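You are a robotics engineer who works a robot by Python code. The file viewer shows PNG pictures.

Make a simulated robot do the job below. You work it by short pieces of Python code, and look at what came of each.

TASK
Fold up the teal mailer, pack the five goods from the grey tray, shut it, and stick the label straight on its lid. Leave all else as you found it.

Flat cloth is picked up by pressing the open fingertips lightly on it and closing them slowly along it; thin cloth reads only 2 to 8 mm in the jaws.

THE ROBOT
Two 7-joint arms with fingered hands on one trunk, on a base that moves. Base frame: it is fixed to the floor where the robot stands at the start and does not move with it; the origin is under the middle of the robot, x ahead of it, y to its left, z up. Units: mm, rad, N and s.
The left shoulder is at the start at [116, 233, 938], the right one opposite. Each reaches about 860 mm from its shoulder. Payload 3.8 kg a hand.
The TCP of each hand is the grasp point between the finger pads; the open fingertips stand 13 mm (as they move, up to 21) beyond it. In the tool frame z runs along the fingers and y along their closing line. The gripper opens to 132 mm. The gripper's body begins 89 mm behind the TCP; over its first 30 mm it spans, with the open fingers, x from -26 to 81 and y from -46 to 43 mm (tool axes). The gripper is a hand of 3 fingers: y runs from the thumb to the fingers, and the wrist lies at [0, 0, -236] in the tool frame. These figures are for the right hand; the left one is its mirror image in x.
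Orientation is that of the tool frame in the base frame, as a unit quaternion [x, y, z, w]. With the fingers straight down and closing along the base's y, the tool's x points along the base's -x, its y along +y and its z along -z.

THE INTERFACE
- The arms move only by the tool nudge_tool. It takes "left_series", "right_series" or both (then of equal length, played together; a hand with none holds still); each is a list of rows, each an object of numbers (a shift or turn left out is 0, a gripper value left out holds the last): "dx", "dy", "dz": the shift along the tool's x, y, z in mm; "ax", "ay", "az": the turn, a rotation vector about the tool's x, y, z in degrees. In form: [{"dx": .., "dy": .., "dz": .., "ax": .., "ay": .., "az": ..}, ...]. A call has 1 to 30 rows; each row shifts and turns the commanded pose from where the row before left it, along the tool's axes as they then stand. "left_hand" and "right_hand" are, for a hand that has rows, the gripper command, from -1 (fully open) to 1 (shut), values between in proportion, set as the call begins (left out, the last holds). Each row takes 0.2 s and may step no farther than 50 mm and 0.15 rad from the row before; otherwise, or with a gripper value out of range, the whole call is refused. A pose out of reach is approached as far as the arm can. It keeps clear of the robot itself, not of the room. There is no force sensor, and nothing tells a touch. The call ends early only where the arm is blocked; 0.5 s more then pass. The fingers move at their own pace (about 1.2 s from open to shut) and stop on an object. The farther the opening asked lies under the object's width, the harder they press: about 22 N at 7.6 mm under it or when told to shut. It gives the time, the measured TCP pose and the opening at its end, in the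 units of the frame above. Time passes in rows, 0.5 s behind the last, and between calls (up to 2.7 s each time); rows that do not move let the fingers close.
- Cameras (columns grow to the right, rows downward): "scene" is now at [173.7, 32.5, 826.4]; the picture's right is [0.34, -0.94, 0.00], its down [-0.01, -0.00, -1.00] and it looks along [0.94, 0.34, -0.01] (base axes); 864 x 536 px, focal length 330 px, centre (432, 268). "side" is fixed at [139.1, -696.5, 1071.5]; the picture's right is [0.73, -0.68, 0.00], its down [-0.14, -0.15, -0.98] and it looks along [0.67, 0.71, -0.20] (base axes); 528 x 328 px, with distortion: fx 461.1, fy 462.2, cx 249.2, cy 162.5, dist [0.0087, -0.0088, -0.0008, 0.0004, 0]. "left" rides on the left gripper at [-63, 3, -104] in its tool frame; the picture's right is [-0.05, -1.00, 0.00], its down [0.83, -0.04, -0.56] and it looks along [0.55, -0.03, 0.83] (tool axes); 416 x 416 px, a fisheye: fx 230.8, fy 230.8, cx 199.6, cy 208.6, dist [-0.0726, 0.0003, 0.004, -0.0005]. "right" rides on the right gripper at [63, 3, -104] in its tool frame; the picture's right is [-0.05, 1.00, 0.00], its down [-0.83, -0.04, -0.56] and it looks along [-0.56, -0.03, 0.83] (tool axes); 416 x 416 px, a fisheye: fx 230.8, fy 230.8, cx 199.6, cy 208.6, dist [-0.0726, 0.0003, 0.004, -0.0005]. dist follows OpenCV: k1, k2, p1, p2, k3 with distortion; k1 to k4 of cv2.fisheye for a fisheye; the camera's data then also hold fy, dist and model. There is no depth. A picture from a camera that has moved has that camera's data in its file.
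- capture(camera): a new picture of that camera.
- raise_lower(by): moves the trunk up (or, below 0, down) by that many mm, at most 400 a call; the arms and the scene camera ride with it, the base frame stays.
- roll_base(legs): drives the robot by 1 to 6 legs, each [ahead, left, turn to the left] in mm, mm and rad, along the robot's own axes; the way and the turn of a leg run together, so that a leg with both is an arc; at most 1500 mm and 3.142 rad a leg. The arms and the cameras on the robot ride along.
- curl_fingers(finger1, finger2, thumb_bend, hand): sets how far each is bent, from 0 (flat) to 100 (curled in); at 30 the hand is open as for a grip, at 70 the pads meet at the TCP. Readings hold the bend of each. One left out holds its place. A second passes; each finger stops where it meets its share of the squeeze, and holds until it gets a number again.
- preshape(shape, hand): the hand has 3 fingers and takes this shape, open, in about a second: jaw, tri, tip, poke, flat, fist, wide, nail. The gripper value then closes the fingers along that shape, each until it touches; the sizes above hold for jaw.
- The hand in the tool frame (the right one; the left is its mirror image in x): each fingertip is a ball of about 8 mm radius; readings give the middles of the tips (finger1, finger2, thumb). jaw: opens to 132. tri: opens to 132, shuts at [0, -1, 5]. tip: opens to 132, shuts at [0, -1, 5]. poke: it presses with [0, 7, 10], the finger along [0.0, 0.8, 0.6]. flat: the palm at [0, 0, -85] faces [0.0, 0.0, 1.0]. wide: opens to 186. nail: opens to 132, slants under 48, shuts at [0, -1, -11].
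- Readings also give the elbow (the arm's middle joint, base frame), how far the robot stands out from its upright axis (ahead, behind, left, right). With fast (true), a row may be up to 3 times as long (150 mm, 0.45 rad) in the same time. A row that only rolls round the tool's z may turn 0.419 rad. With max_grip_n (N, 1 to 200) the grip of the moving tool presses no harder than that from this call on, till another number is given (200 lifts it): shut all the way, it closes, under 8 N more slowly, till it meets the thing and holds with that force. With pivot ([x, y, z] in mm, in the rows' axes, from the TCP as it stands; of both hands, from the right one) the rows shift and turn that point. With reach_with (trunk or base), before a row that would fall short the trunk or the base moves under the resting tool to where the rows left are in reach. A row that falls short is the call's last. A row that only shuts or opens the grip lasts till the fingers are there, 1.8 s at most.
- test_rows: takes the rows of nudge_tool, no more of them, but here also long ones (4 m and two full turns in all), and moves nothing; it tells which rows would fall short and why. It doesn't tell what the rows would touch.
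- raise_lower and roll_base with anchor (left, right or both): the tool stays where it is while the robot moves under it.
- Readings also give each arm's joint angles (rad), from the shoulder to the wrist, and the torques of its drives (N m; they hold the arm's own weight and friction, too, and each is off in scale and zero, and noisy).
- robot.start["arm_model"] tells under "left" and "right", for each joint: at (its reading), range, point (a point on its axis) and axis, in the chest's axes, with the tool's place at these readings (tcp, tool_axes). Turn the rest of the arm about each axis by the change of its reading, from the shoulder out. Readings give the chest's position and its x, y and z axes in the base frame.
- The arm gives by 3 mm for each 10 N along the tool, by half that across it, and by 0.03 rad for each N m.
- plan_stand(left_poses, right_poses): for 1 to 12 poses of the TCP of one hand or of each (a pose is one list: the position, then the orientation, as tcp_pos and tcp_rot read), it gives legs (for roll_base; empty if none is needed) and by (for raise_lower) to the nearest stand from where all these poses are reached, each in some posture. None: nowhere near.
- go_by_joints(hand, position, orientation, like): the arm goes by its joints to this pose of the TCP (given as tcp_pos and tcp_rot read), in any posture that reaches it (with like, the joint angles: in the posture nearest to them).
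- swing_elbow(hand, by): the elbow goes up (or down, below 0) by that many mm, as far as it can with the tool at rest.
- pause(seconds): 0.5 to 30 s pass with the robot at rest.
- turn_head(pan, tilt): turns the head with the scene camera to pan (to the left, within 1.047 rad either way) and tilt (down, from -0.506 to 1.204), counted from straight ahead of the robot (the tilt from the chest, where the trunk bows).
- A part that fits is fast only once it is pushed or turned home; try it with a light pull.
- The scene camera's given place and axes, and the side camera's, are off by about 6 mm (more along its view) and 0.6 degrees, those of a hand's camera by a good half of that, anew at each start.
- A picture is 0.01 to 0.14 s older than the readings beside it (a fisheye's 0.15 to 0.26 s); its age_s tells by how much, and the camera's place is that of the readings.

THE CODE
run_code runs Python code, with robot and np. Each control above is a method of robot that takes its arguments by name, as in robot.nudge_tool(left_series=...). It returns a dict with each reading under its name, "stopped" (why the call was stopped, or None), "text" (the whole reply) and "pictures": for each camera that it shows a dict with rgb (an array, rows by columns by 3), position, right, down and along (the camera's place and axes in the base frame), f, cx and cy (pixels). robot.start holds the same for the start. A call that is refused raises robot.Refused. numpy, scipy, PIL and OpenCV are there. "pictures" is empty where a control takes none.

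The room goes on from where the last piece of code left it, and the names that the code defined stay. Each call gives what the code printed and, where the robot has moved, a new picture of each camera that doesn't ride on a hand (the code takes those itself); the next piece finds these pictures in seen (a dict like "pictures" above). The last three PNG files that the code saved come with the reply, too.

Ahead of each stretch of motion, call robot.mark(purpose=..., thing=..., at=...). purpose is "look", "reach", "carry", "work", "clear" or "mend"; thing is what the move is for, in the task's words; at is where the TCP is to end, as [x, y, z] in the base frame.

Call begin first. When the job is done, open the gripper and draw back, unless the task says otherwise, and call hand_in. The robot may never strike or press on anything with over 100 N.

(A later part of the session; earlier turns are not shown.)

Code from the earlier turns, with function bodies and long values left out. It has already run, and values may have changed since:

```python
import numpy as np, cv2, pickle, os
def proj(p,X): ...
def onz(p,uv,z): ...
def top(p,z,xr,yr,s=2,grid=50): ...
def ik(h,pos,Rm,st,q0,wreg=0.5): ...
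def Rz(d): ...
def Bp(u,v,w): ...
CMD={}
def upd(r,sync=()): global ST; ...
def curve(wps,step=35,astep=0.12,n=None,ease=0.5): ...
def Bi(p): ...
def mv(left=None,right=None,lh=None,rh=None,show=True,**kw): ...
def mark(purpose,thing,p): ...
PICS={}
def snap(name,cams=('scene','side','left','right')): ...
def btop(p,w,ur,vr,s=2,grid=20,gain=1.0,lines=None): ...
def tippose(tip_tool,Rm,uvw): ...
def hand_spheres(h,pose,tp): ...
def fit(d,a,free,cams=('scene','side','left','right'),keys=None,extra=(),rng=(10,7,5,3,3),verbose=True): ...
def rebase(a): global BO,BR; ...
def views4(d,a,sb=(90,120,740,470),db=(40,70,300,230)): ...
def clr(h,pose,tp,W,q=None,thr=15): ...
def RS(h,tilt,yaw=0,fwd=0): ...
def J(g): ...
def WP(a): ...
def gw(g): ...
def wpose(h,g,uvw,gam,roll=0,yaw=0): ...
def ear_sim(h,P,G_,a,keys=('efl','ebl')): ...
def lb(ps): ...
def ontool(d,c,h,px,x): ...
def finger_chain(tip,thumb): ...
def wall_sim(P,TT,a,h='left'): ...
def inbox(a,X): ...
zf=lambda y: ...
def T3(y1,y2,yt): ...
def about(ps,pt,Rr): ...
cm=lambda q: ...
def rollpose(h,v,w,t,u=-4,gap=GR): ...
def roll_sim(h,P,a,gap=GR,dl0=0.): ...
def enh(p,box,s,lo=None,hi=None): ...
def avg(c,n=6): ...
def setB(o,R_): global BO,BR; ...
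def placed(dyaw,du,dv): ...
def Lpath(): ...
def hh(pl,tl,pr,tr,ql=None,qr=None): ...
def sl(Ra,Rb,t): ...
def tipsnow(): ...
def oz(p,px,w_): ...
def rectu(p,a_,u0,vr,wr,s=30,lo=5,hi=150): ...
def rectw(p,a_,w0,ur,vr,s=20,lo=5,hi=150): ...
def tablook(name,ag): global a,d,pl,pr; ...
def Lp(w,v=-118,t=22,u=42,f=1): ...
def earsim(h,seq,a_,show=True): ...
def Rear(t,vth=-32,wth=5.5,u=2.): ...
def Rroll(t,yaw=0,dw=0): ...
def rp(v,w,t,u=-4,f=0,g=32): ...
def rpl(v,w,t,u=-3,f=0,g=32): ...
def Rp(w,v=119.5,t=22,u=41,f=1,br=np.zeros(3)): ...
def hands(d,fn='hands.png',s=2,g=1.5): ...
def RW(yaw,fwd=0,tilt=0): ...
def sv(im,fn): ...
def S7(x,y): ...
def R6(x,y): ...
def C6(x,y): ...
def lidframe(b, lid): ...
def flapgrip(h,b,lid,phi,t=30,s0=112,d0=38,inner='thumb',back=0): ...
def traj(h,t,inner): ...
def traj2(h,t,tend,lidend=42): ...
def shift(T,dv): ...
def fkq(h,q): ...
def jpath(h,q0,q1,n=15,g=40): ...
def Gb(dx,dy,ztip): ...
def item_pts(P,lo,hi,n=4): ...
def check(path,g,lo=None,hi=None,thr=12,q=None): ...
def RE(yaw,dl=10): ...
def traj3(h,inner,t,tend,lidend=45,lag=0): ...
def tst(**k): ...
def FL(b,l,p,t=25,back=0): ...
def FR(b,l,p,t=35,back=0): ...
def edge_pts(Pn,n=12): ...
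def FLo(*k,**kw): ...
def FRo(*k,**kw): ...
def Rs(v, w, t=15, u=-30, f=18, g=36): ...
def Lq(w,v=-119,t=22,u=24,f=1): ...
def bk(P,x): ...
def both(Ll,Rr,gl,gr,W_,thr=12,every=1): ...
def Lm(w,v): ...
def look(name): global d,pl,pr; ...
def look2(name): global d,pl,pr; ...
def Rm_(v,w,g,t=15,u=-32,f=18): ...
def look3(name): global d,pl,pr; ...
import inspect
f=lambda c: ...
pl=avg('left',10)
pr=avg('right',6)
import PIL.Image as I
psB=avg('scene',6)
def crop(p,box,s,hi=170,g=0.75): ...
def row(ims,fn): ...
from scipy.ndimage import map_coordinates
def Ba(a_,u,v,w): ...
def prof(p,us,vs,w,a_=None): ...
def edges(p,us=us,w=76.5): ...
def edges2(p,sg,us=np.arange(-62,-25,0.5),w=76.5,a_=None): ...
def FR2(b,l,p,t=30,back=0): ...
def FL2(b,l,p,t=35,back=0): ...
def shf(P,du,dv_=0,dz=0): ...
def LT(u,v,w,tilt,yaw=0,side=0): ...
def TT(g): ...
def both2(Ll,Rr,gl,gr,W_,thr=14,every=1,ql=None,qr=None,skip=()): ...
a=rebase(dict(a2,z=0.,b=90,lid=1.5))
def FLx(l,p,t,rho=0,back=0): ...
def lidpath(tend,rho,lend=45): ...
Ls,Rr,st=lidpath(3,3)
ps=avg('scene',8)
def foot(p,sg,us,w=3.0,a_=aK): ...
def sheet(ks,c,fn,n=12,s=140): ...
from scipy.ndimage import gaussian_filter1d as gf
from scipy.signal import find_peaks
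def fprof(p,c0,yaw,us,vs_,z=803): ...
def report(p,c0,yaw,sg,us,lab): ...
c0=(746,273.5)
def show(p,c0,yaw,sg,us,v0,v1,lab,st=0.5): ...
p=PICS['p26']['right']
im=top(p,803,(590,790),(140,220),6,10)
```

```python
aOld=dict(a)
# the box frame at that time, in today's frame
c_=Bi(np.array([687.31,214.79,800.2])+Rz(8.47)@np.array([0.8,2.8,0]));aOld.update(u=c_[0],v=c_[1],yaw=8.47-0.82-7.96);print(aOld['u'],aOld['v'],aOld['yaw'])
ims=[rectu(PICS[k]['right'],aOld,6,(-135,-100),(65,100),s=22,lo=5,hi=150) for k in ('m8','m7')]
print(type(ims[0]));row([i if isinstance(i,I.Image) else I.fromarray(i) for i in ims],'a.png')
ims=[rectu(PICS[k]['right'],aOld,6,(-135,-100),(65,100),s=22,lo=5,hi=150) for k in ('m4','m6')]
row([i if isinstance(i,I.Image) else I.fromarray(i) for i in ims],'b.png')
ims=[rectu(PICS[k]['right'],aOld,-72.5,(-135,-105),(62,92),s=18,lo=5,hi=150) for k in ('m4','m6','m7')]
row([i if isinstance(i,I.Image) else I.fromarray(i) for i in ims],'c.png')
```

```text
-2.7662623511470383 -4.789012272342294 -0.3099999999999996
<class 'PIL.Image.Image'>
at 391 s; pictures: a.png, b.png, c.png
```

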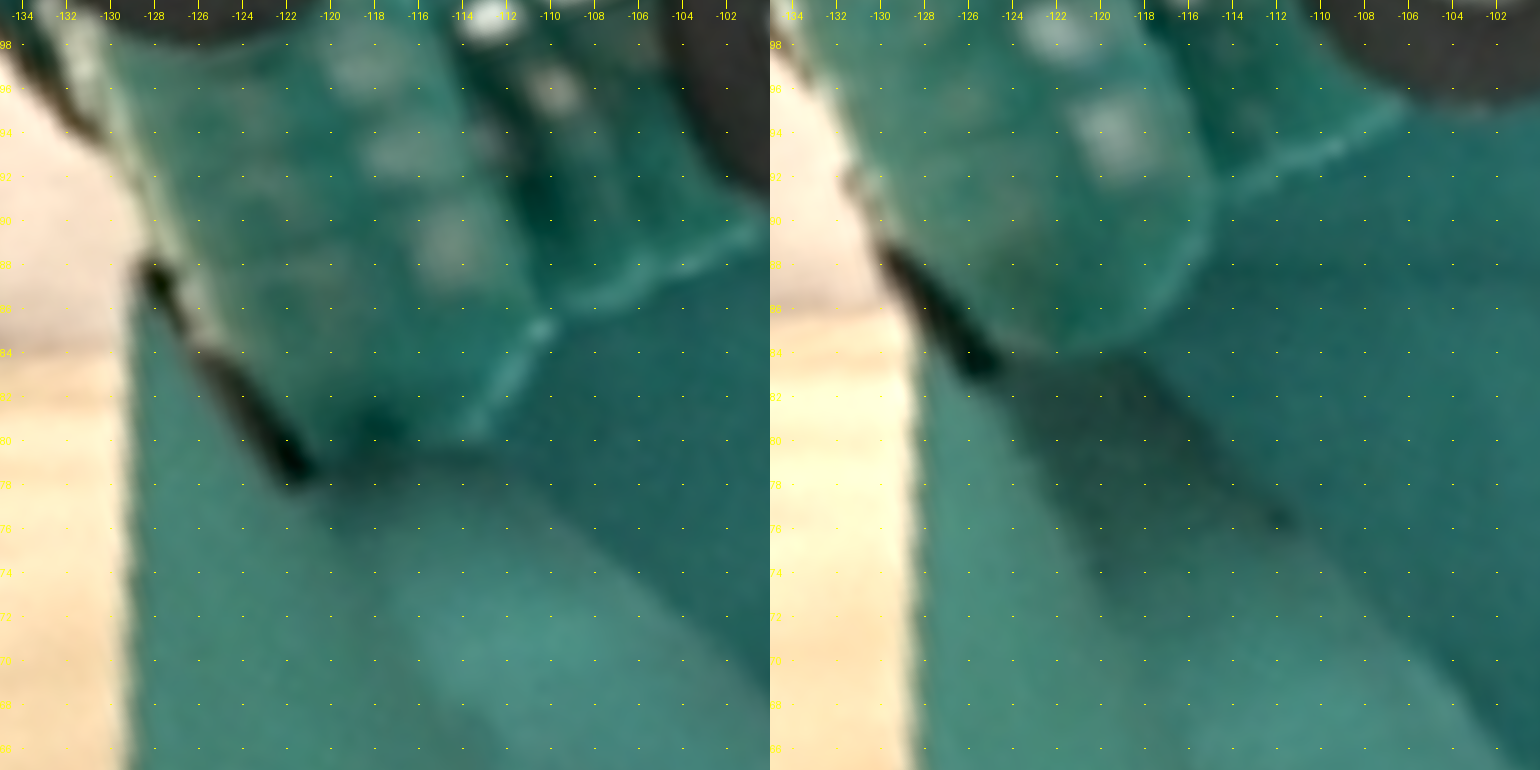

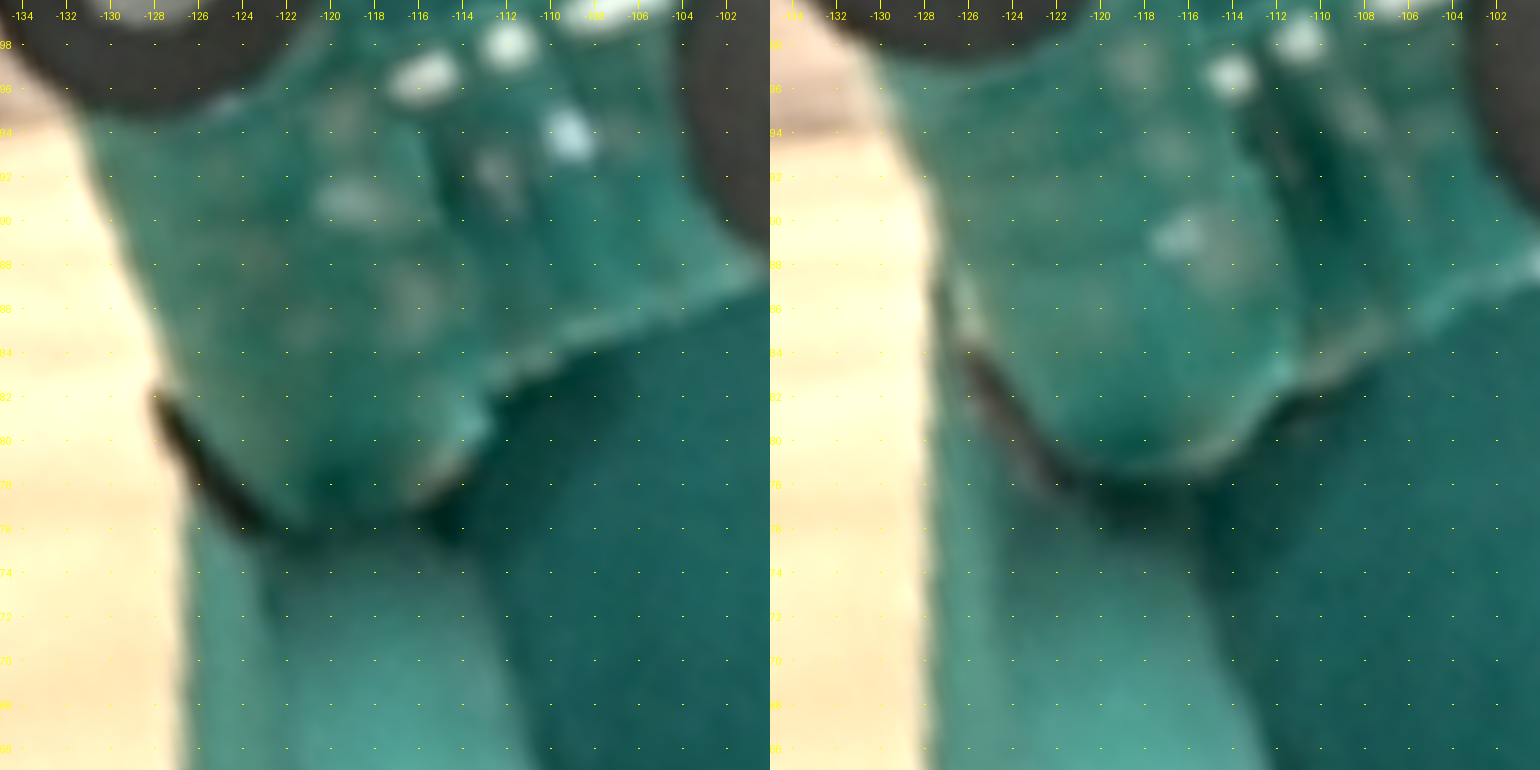

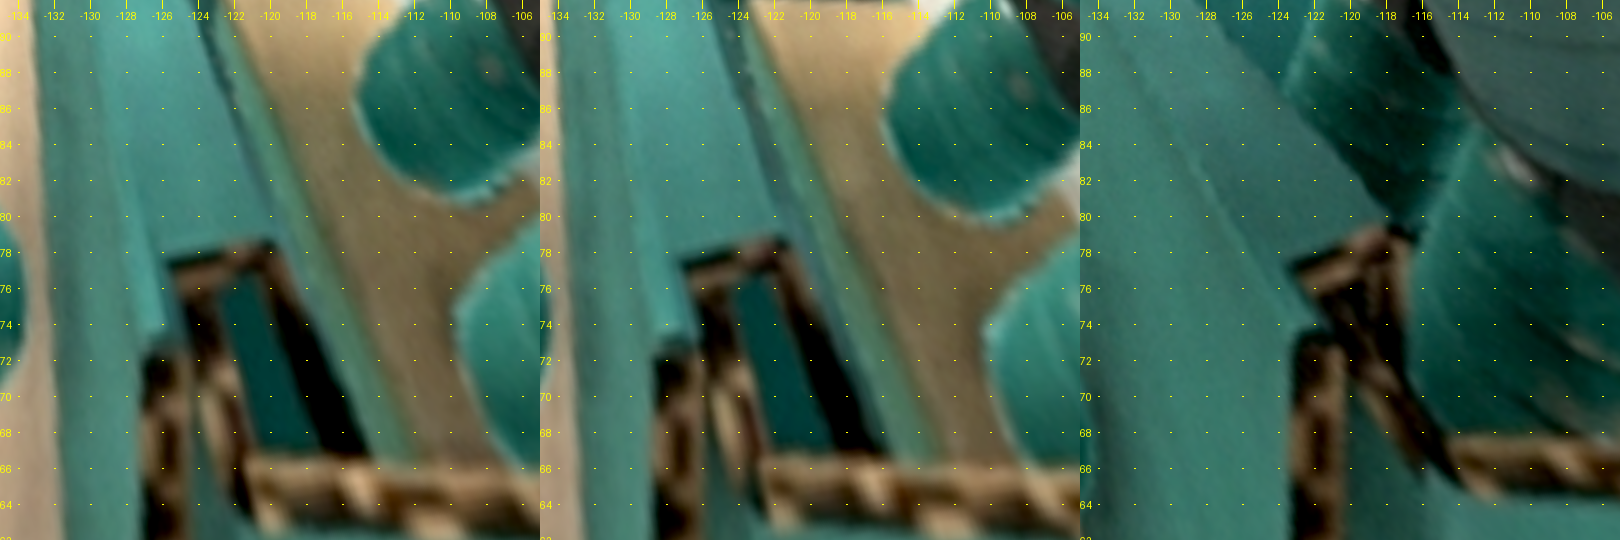

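```python
d=PICS['k4']
a2=fit(d,dict(a,u=-3,b=92,f=86,lid=17,dl=95,dr=97,ir=100,sr=55,**{'or':86}),['u','v','yaw','b','f','lid','dl','dr'],cams=('scene','side','left','right'))
W=WP(dict(a,b=87,lid=3,dl=42,dr=42))
def Lb(u,v,w,t=48,f_=0,h='left'):   # left hand, placed by the middle of its two finger balls
    return tippose((0,3,5),RS('left',t,0,f_),(u,v,w))
Rst=Rs(-129.5,22,15,-32,18,4)
qr,_=ik('right',*Rst,ST,np.array([1.0,0.8,-0.95,1.85,1.0,-1.25,-0.53]),0.5)
for t in (40,48,55):
  for u,f_ in ((20,0),(15,0),(20,8),(25,15)):
    P=Lb(u,-113,84,t,f_);q,e=ik('left',*P,ST,np.array([1.31,0.33,-0.89,1.17,-1.85,1.32,2.56]),0.5)
    c=f(clr('left',P,[[-12,3,5],[12,3,5],[0,0,0]],W,q,16))
    for k in ('sr','ir','or','ebr','efr'): c.pop(k,None)
    S=hand_spheres('left',P,J(0));low=min(Bi(s_[:3])[2]-s_[3] for s_ in S)
    print(t,u,f_,q,round(e,1),c,hh(P,J(0),Rst,J(6),q,qr),round(low,1))
```

```text
fit {'u': (-3.6, 0.5), 'v': (0.3, 0.2), 'yaw': (-0.3, 0.1), 'b': (87.8, 0.6), 'f': (85.6, 0.4), 'lid': (20.5, 0.6), 'dl': (95.2, 0.2), 'dr': (97.3, 0.2)} {'scene': 169, 'side': 65, 'left': 74, 'right': 55} med 0.52
40 20 0 [ 1.17  0.39 -0.76  1.21 -1.73  1.2   2.39] 0.0 {'lid': (11.9, 'body12'), 'tuck': (8.9, 'body9')} (34.1, 19, 57) 68.4
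40 15 0 [ 1.16  0.4  -0.76  1.24 -1.74  1.2   2.41] 0.0 {'tuck': (13.9, 'body9')} (29.9, 24, 17) 68.4
40 20 8 [ 1.13  0.43 -0.8   1.35 -1.85  1.11  2.43] 0.0 {} (27.8, 19, 57) 68.5
40 25 15 [ 1.1   0.46 -0.82  1.43 -1.95  1.04  2.45] 0.0 {} (26.7, 19, 57) 68.7
48 20 0 [ 1.08  0.39 -0.69  1.22 -1.67  1.14  2.28] 0.0 {'lid': (11.4, 'body9'), 'tuck': (8.9, 'body9')} (34.0, 24, 17) 67.2
48 15 0 [ 1.07  0.4  -0.69  1.25 -1.68  1.14  2.3 ] 0.0 {'tuck': (13.9, 'body9')} (29.1, 24, 17) 67.2
48 20 8 [ 1.05  0.43 -0.72  1.34 -1.76  1.04  2.29] 0.0 {} (30.4, 24, 17) 67.3
48 25 15 [ 1.02  0.45 -0.75  1.41 -1.84  0.96  2.28] 0.0 {} (31.4, 23, 17) 67.5
55 20 0 [ 1.01  0.37 -0.62  1.21 -1.61  1.1   2.16] 0.0 {'lid': (8.9, 'body9'), 'tuck': (9.2, 'body9'), 'dl': (9.6, 'body9')} (33.5, 24, 17) 60.7
55 15 0 [ 1.    0.38 -0.62  1.24 -1.62  1.1   2.18] 0.0 {'lid': (13.9, 'body9'), 'tuck': (14.1, 'body9'), 'dl': (13.4, 'body9')} (28.6, 24, 17) 60.7
55 20 8 [ 0.98  0.41 -0.64  1.31 -1.68  1.01  2.14] 0.0 {} (30.0, 24, 17) 60.9
55 25 15 [ 0.95  0.43 -0.67  1.37 -1.74  0.93  2.1 ] 0.0 {} (30.9, 23, 17) 61.2
at 391 s; pictures: none, as the robot has not moved
```

```python
idx=[10,9,8,7]
Lb_=[Ls[i] for i in idx];Rb_=[Rr[i] for i in idx]
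for p_ in (88,80.5,73,66):
    Lb_.append(FLx(1.5,p_,20));Rb_.append(FR2(90,1.5,p_,42))
print(tst(left=Lb_,right=Rb_))
mark('mend','teal mailer: raise the lid to reseat the right wall',Rb_[-1][0])
r=mv(left=Lb_,right=Rb_,show=False)
LA=FLx(1.5,60,20,0,48);RA=FR2(90,1.5,60,42,48)
Lc=[FLx(1.5,63,20)]+curve([FLx(1.5,62,20),LA],n=4);Rc=[FR2(90,1.5,63,42)]+curve([FR2(90,1.5,62,42),RA],n=4)
r=mv(left=Lc,right=Rc,lh=gw(38),rh=gw(38),max_grip_n=200)
d=snap('k5')
a2=fit(d,dict(a,u=-3,b=87,f=86,lid=4,dl=42,dr=42,ir=100,sr=48,**{'or':86}),['u','v','yaw','b','f','lid','dl','dr'],cams=('scene','side','left','right'))
views4(d,a2)
```

```text
every row is in reach
t 394.4 stopped: None chest [167.6, 141.5, 1177.4]
left box [ 20.4 137.7 226.2] err [-1.5 -0.2 -1.6] fkerr [-2.3 -0.3 -1.4] rot [-0.2  0.3  0.2] F [ 0.3 -0.3 -0.3] gap 36.3 wide [58.0, 58.0, 59.0]
   tips [[-1.1, 118.8, 215.8], [18.8, 106.8, 224.6], [34.7, 161.3, 223.3]] tool [[-12.3, 27.2, 6.2], [12.5, 27.6, 6.3], [-0.5, -27.6, 3.1]] q [1.274, 0.986, -0.723, 1.82, -1.84, 1.604, 2.098]
right box [   7.9 -147.3  217.3] err [-0.4 -1.4  0.1] fkerr [-1.3 -0.8 -0.8] rot [ 0.  -0.  -0.2] F [-2.2 -1.4 -0.7] gap 38.9 wide [59.0, 59.0, 58.0]
   tips [[-10.2, -126.8, 204.7], [4.5, -118.1, 221.8], [24.9, -170.4, 214.5]] tool [[12.4, 27.0, 5.1], [-11.7, 27.0, 4.4], [-0.2, -28.4, 4.5]] q [1.031, 0.934, -0.618, 2.072, 0.963, -1.321, -0.997]
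fit {'u': (-5.2, 0.4), 'v': (0.9, 0.2), 'yaw': (-0.7, 0.1), 'b': (88.6, 0.5), 'f': (85.9, 0.4), 'lid': (2.6, 0.7), 'dl': (54.5, 0.3), 'dr': (55.1, 0.3)} {'scene': 168, 'side': 110, 'left': 146, 'right': 116} med 0.63
at 394 s; pictures: scene, side, a.png, b.png, c.png
```

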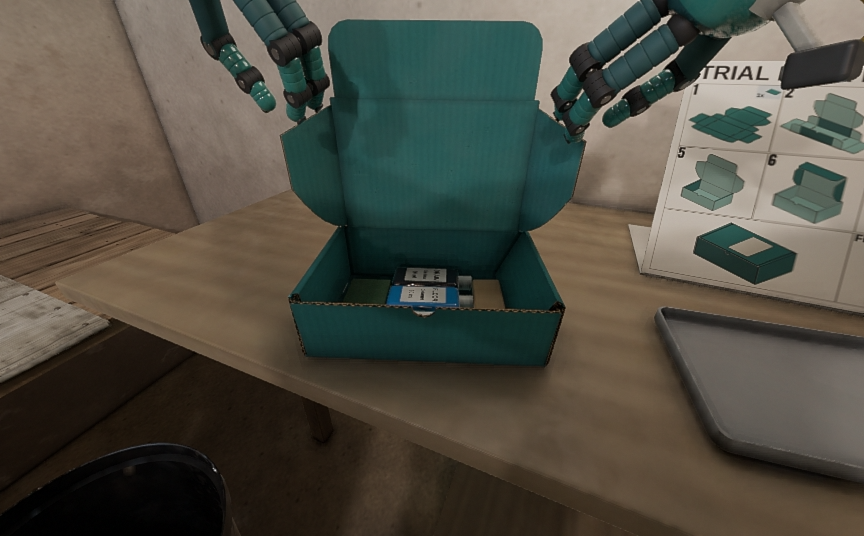

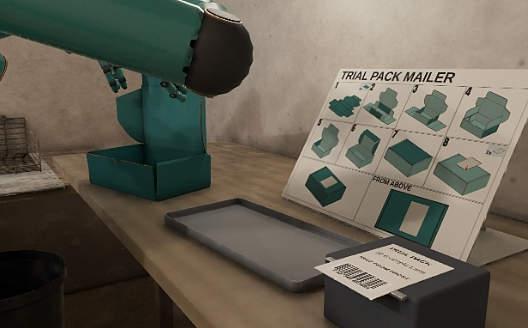

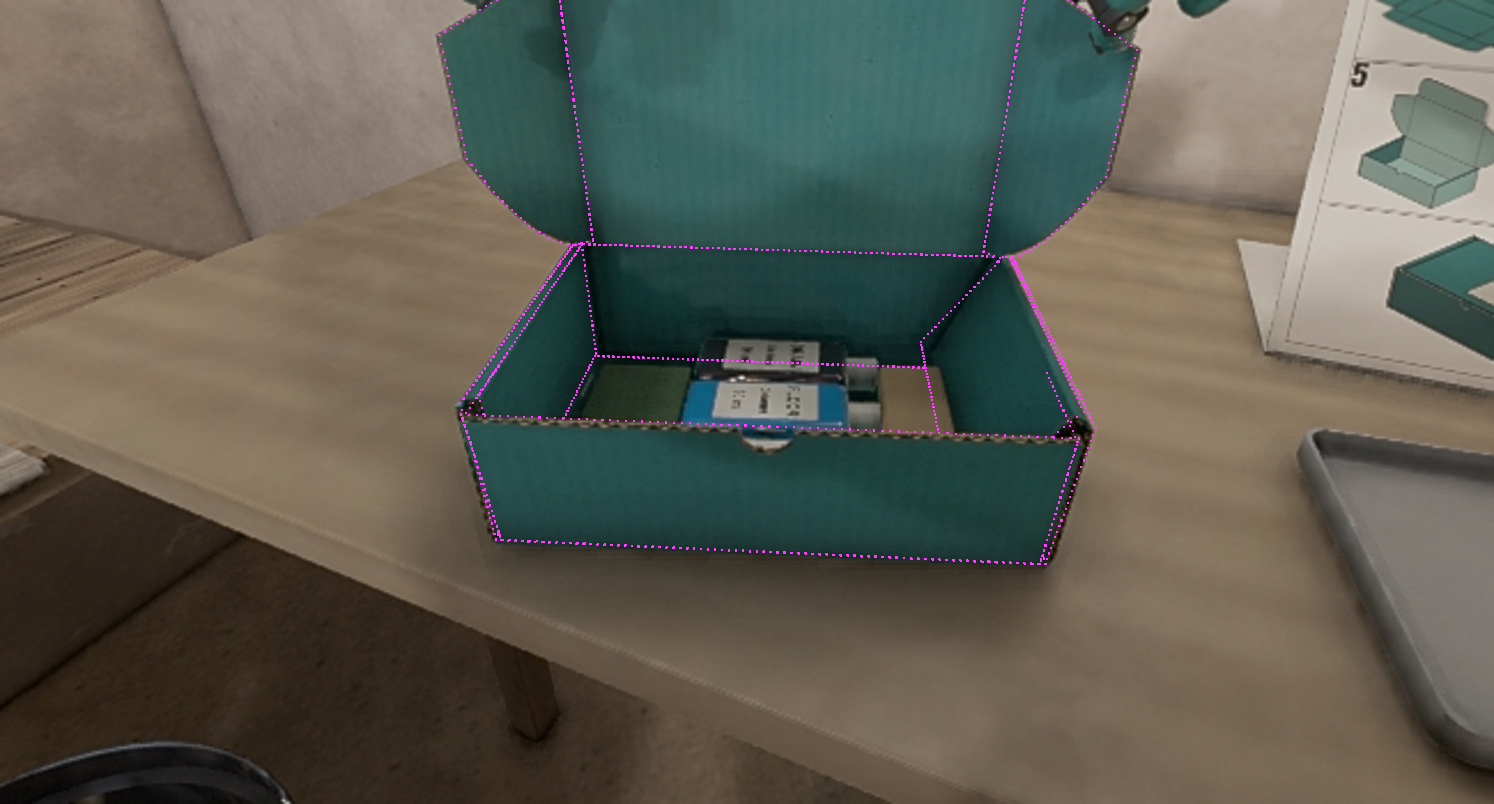

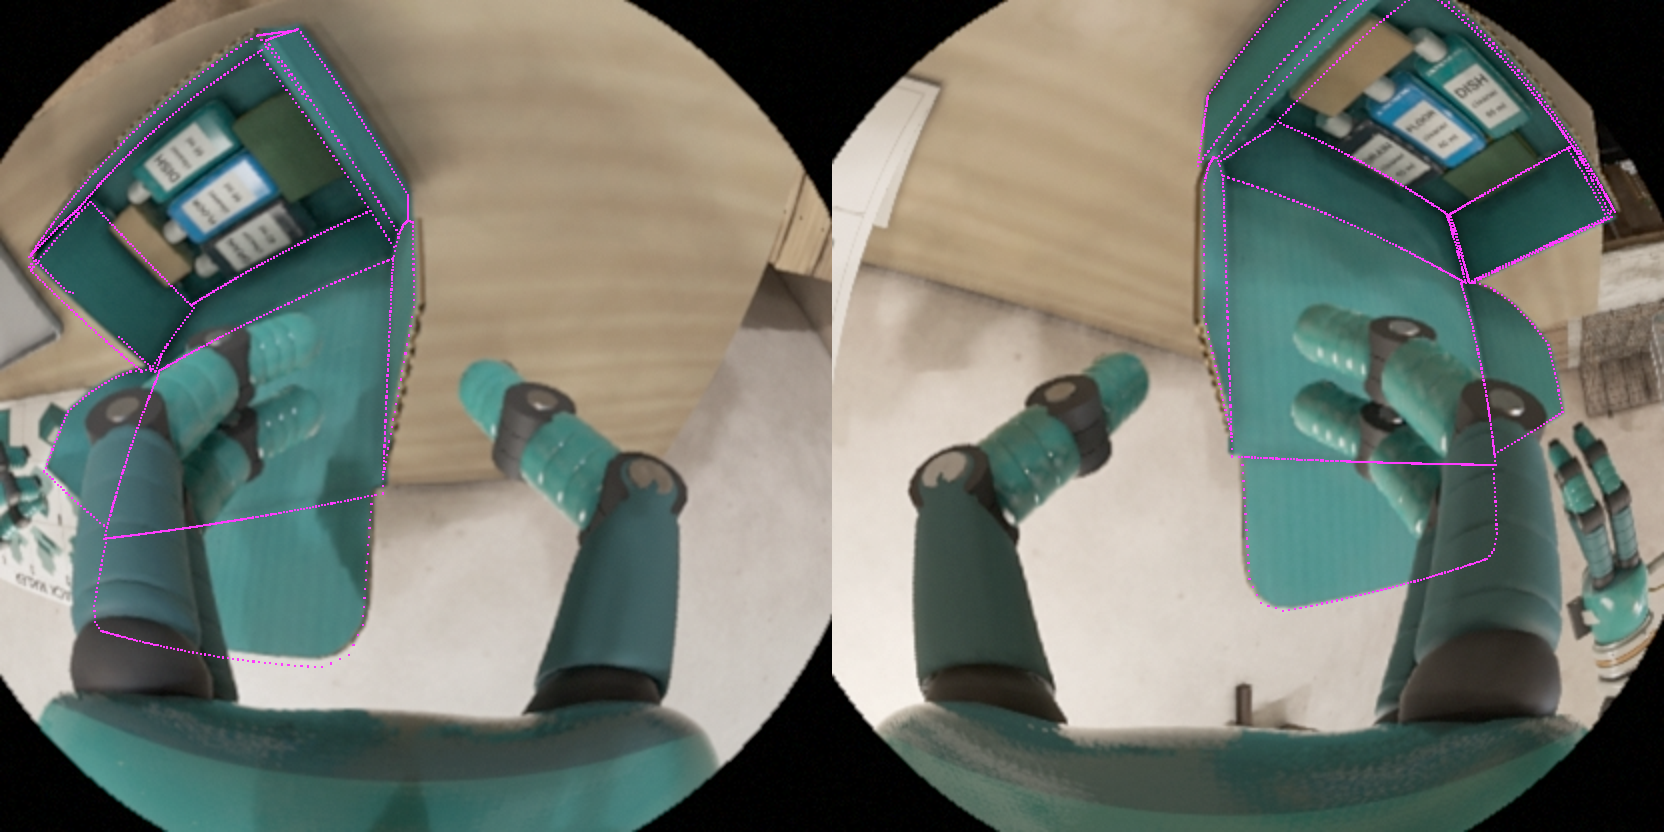

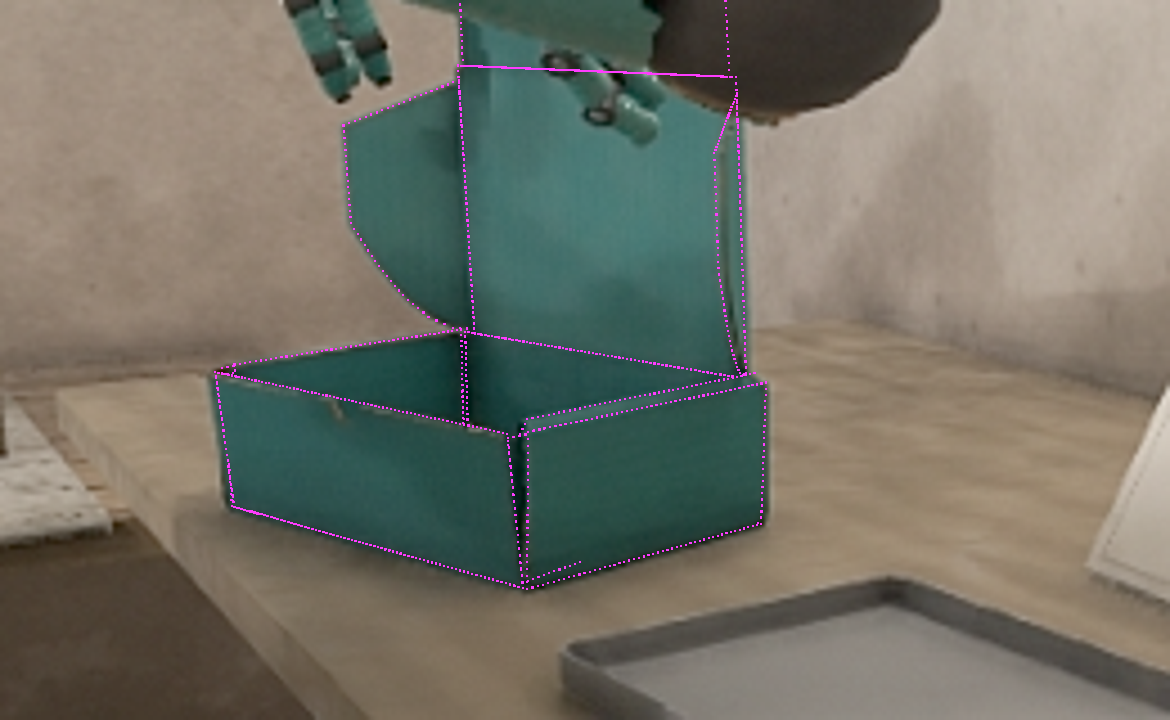

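```python
a=rebase(dict(a2,z=0.,ir=107,sr=50));W=WP(a)
L0=CMD['left'];R0=CMD['right']
RS1=Rs(-141,88,15,-36,18,38);RS2=Rs(-140,40,15,-33,18,38)
Rb=curve([R0,(Bp(-28,-128,165),sl(R0[1],RS1[1],0.6)),RS1,RS2],step=24,astep=0.1)
LH=Lb(18,-108,98,52,6)
L2=curve([L0,(Bp(-8,70,205),sl(L0[1],LH[1],0.3)),(Bp(8,-35,140),sl(L0[1],LH[1],0.75)),LH],n=len(Rb))
both2(L2,Rb,lambda i:max(0,38-15*i),38,W)
print(tst(left=L2,right=Rb))
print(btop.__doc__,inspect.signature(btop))
im=btop(PICS['k5']['right'],27,(-85,85),(-130,130),4) if True else None
im.save('a.png')
```

```text
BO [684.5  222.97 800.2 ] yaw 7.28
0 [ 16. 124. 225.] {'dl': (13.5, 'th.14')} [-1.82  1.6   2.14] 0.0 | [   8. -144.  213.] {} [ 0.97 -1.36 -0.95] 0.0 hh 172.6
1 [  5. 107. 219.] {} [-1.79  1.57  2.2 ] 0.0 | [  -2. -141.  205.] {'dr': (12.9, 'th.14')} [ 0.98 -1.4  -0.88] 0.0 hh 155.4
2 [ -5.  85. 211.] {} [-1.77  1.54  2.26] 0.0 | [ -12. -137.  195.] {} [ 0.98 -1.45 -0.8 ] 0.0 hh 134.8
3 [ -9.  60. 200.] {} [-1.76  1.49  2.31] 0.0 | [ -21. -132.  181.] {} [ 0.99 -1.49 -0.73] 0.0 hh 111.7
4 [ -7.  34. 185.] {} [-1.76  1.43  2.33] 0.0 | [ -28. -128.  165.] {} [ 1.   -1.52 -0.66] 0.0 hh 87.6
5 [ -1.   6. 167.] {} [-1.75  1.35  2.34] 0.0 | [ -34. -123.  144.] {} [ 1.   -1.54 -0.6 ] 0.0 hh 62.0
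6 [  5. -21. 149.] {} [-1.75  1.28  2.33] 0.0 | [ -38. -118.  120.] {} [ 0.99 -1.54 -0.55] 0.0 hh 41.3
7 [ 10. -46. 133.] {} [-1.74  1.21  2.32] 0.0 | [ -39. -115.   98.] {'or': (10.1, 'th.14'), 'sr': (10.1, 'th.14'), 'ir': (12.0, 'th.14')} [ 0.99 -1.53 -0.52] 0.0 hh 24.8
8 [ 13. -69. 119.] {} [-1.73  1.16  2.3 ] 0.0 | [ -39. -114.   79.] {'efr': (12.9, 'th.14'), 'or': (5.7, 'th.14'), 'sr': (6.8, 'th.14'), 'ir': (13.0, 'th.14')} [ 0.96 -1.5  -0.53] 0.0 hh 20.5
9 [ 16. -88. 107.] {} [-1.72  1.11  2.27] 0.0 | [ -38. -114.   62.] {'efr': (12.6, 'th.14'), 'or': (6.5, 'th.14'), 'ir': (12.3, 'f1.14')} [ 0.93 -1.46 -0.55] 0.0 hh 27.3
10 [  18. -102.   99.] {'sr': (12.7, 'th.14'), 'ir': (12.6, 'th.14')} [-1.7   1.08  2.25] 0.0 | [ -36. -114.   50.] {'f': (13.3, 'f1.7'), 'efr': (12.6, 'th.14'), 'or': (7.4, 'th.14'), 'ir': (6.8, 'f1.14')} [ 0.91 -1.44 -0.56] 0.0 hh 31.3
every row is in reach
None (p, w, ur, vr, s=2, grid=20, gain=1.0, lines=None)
at 394 s; pictures: scene, side, a.png
```

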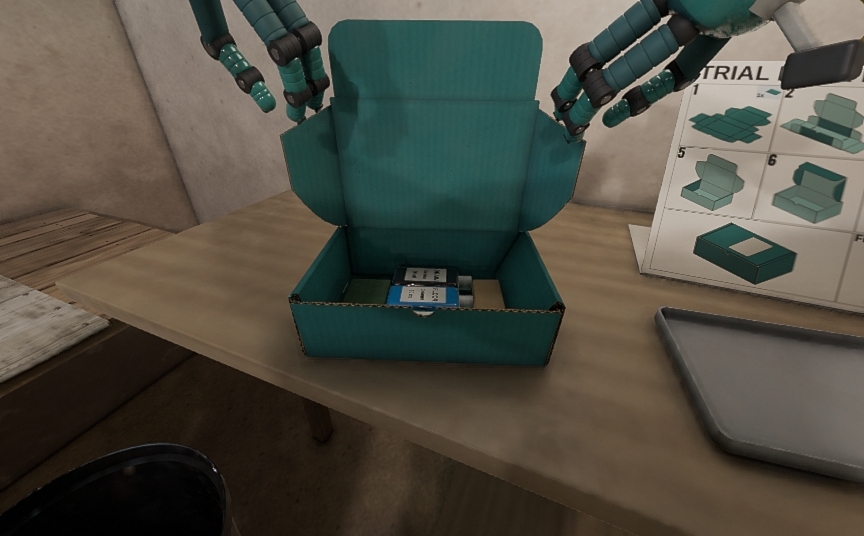

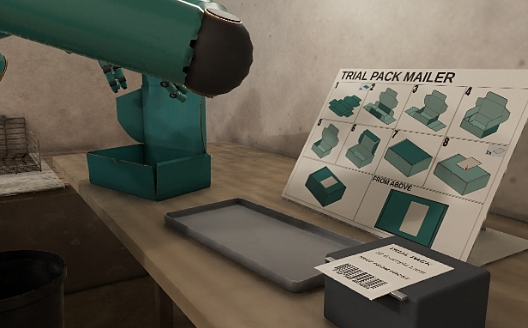

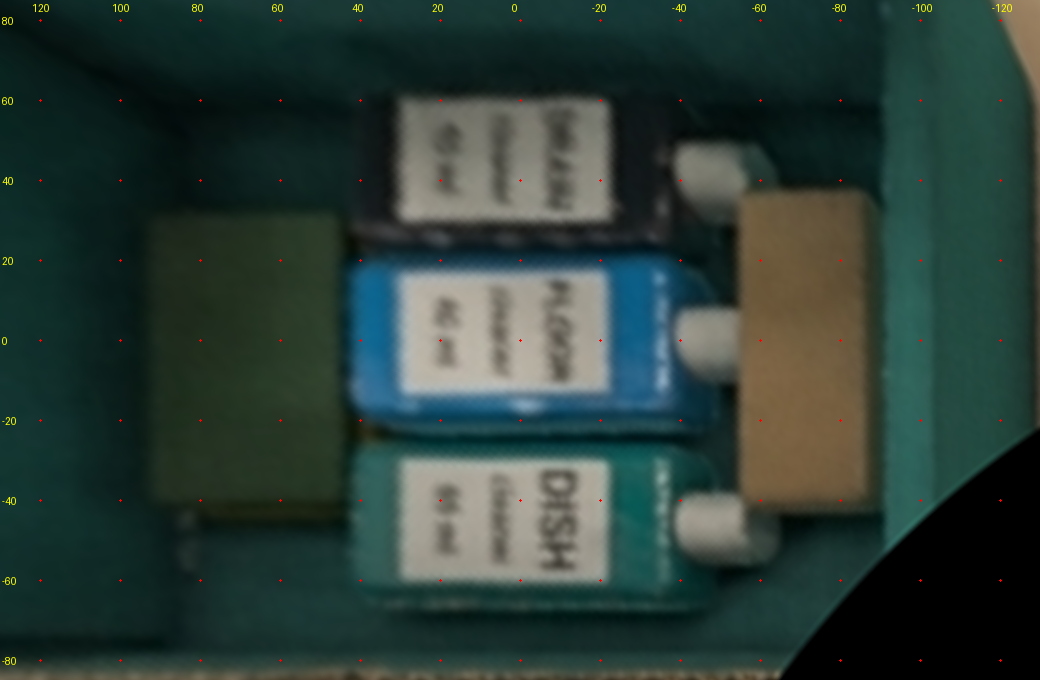

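```python
mark('mend','teal mailer: right inner wall out against the ears',RS2[0])
r=mv(left=L2,right=Rb,lh=1,show=False)
RS3=Rs(-137,31,15,-32,18,26);RS4=Rs(-133.5,27,15,-32,18,16);RS5=Rs(-130.5,25,15,-32,18,8)
LH2=Lb(18,-112,92,52,6)
r=mv(left=curve([LH,LH2],n=3)+[LH2]*3,right=[RS3,RS4,RS5,RS5,RS5,RS5],rh=gw(5),max_grip_n=14)
def look4(name,uf=5):
    global d,pl,pr,ps
    d=snap(name);pl=avg('left',8);pr=avg('right',8);ps=avg('scene',8)
    row([rectu(pr,a,-72.5,(-134,-106),(62,90),s=26),rectu(pr,a,uf,(-135,-100),(65,100),s=22,lo=5,hi=150)],'a.png')
    im,raw=rectw(pl,a,2.8,(-75,75),(-135,-85),s=7,hi=120)
    row([im,crop(pl,(0,0,416,416),2,hi=190)],'b.png')
look4('k6')
```

```text
t 398.7 stopped: None chest [167.5, 141.4, 1177.4]
left box [  18.2 -107.    93.1] err [ 0.3 -0.8  0.4] fkerr [-1.2 -0.8  0.8] rot [-0.  -0.1 -0.1] F [ 0.4 -0.3 -0.7] gap 0.1 wide [72.0, 72.0, 70.0]
   tips [[6.2, -112.0, 91.6], [30.3, -112.0, 94.6], [18.6, -108.3, 89.5]] tool [[-12.1, 2.9, 4.1], [12.2, 3.2, 3.8], [0.0, -2.1, 3.2]] q [1.004, 0.429, -0.668, 1.363, -1.703, 1.059, 2.239]
right box [ -34.  -118.4   32.3] err [0.2 0.8 0.5] fkerr [-1.1  1.1  0.2] rot [ 0.  -0.1  0.1] F [-1.6 -2.1 -0.4] gap 13.6 wide [69.0, 69.0, 67.0]
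   tips [[-44.8, -107.4, 27.8], [-22.4, -106.3, 35.4], [-32.5, -128.9, 27.5]] tool [[11.7, 10.4, 3.7], [-12.0, 11.5, 3.8], [0.1, -11.4, 2.1]] q [0.88, 0.703, -0.791, 1.864, 0.892, -1.391, -0.578]
at 402 s; pictures: scene, side, a.png, b.png
```

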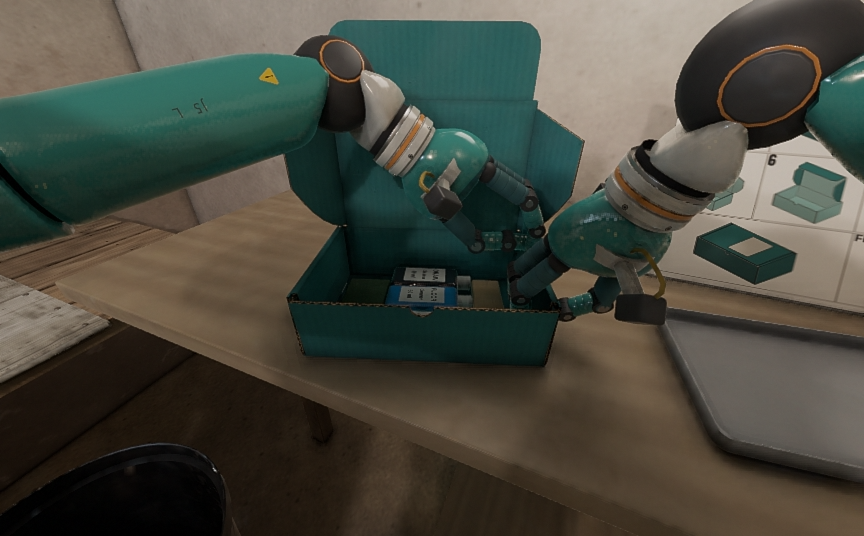

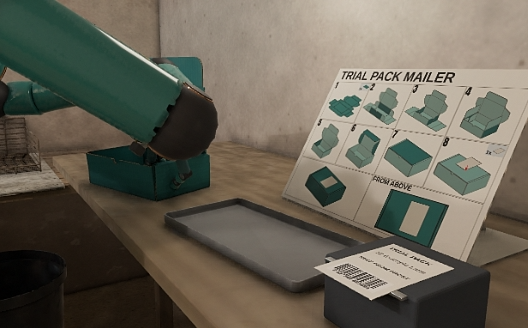

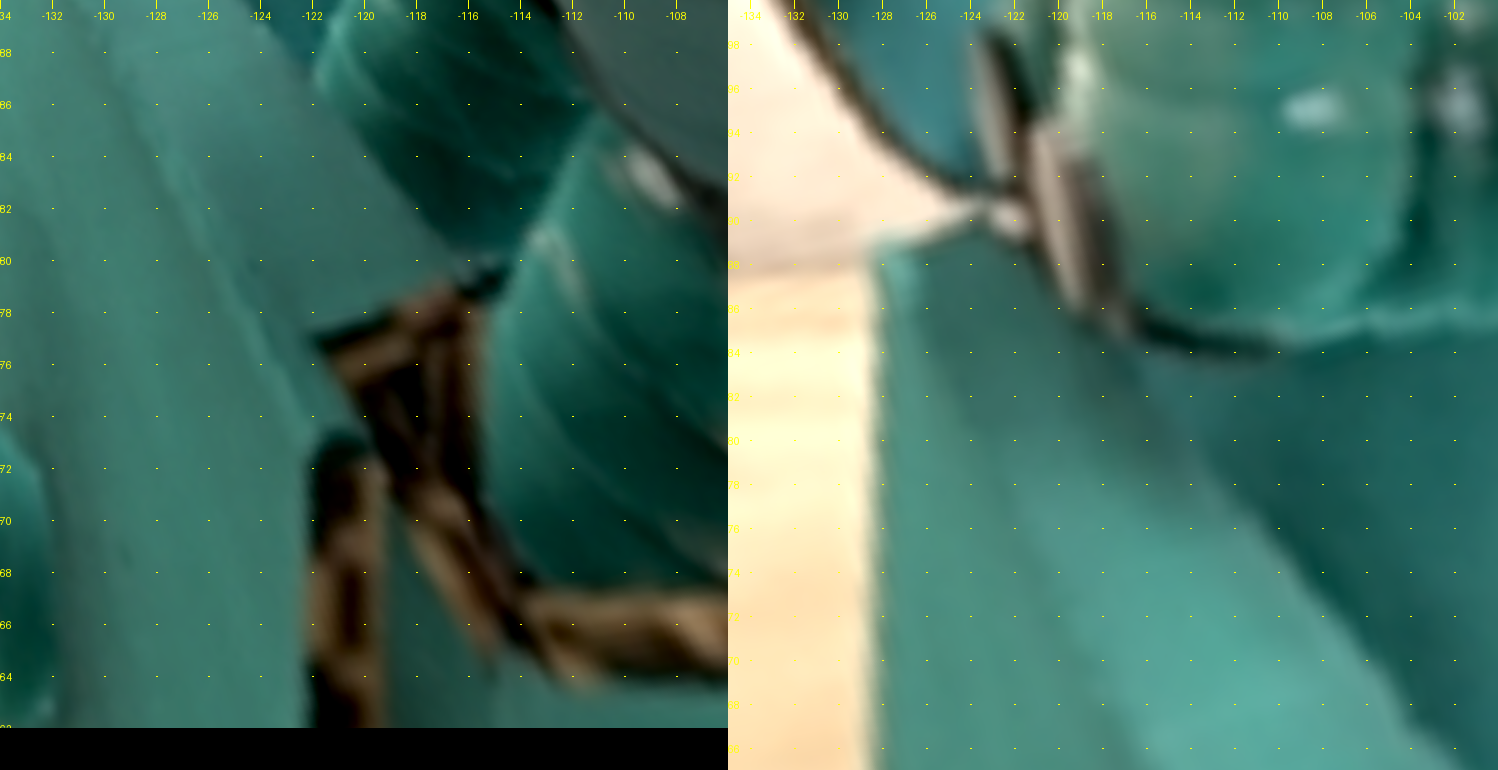

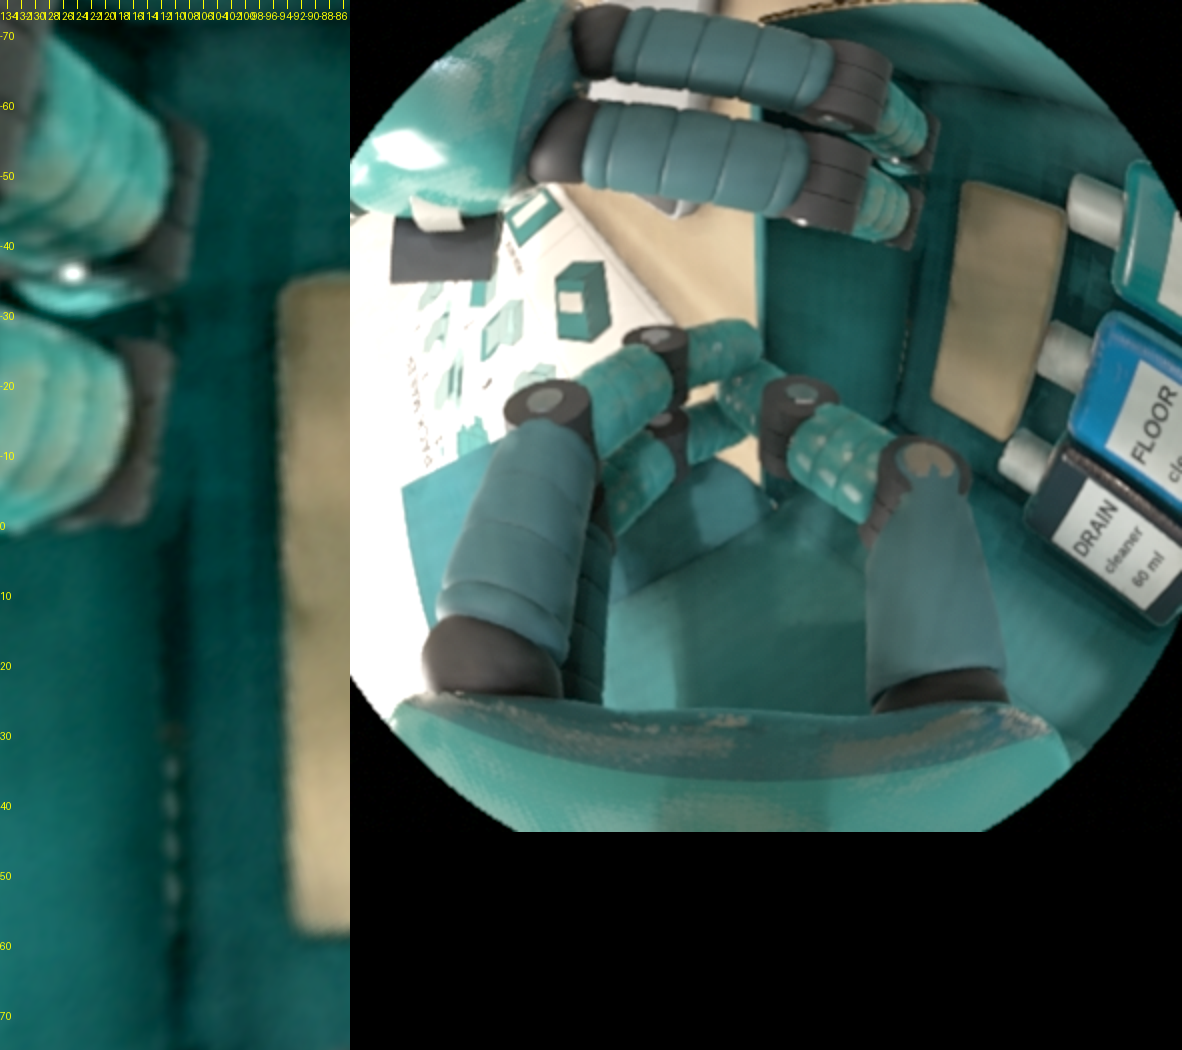

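```python
mark('mend','teal mailer: press the right wall top down',Lb(18,-108,72,52,6)[0])
seq=[(-112.8,88),(-113,85.5),(-112.2,82),(-110.8,78.5),(-109.4,75),(-108.2,72)]
r=mv(left=[Lb(18,v,w,52,6) for v,w in seq])
look4('k7');print(edges2(ps,-1,np.arange(-5,0,0.5))[:3])
```

```text
t 403.7 stopped: None chest [167.7, 143.0, 1178.8]
left box [  17.6 -102.    82.6] err [-0.3  0.4  9.9] fkerr [ 0.3  0.4 10.1] rot [-0.8 -0.3 -0.1] F [-1.1  2.8 15.6] gap 0.1 wide [70.0, 71.0, 70.0]
   tips [[5.8, -112.9, 84.4], [29.4, -109.6, 86.0], [17.3, -104.2, 81.9]] tool [[-11.5, 9.0, 6.8], [12.1, 6.2, 4.8], [-0.4, 0.8, 2.1]] q [0.981, 0.424, -0.665, 1.339, -1.686, 1.042, 2.189]
right box [ -34.2 -118.4   31.9] err [0.  0.9 0.1] fkerr [0.3 1.8 1.6] rot [-0.1 -0.   0. ] F [ 1.3 -2.4  0. ] gap 12.3 wide [69.0, 69.0, 67.0]
   tips [[-45.0, -107.4, 27.4], [-22.6, -106.3, 34.9], [-32.7, -128.9, 27.1]] tool [[11.7, 10.4, 3.7], [-12.0, 11.5, 3.8], [0.1, -11.4, 2.1]] q [0.88, 0.703, -0.791, 1.861, 0.892, -1.391, -0.579]
code264:5: RuntimeWarning: invalid value encountered in scalar divide
  i=np.where(m)[0][g_[m].argmin()];sl_=slice(max(i-12,0),i+13);w_=np.clip(-g_[sl_]+0.4*g_[i],0,None);return (vs_[sl_]*w_).sum()/w_.sum()
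(-118.87, nan, nan)
at 404 s; pictures: scene, side, a.png, b.png
```

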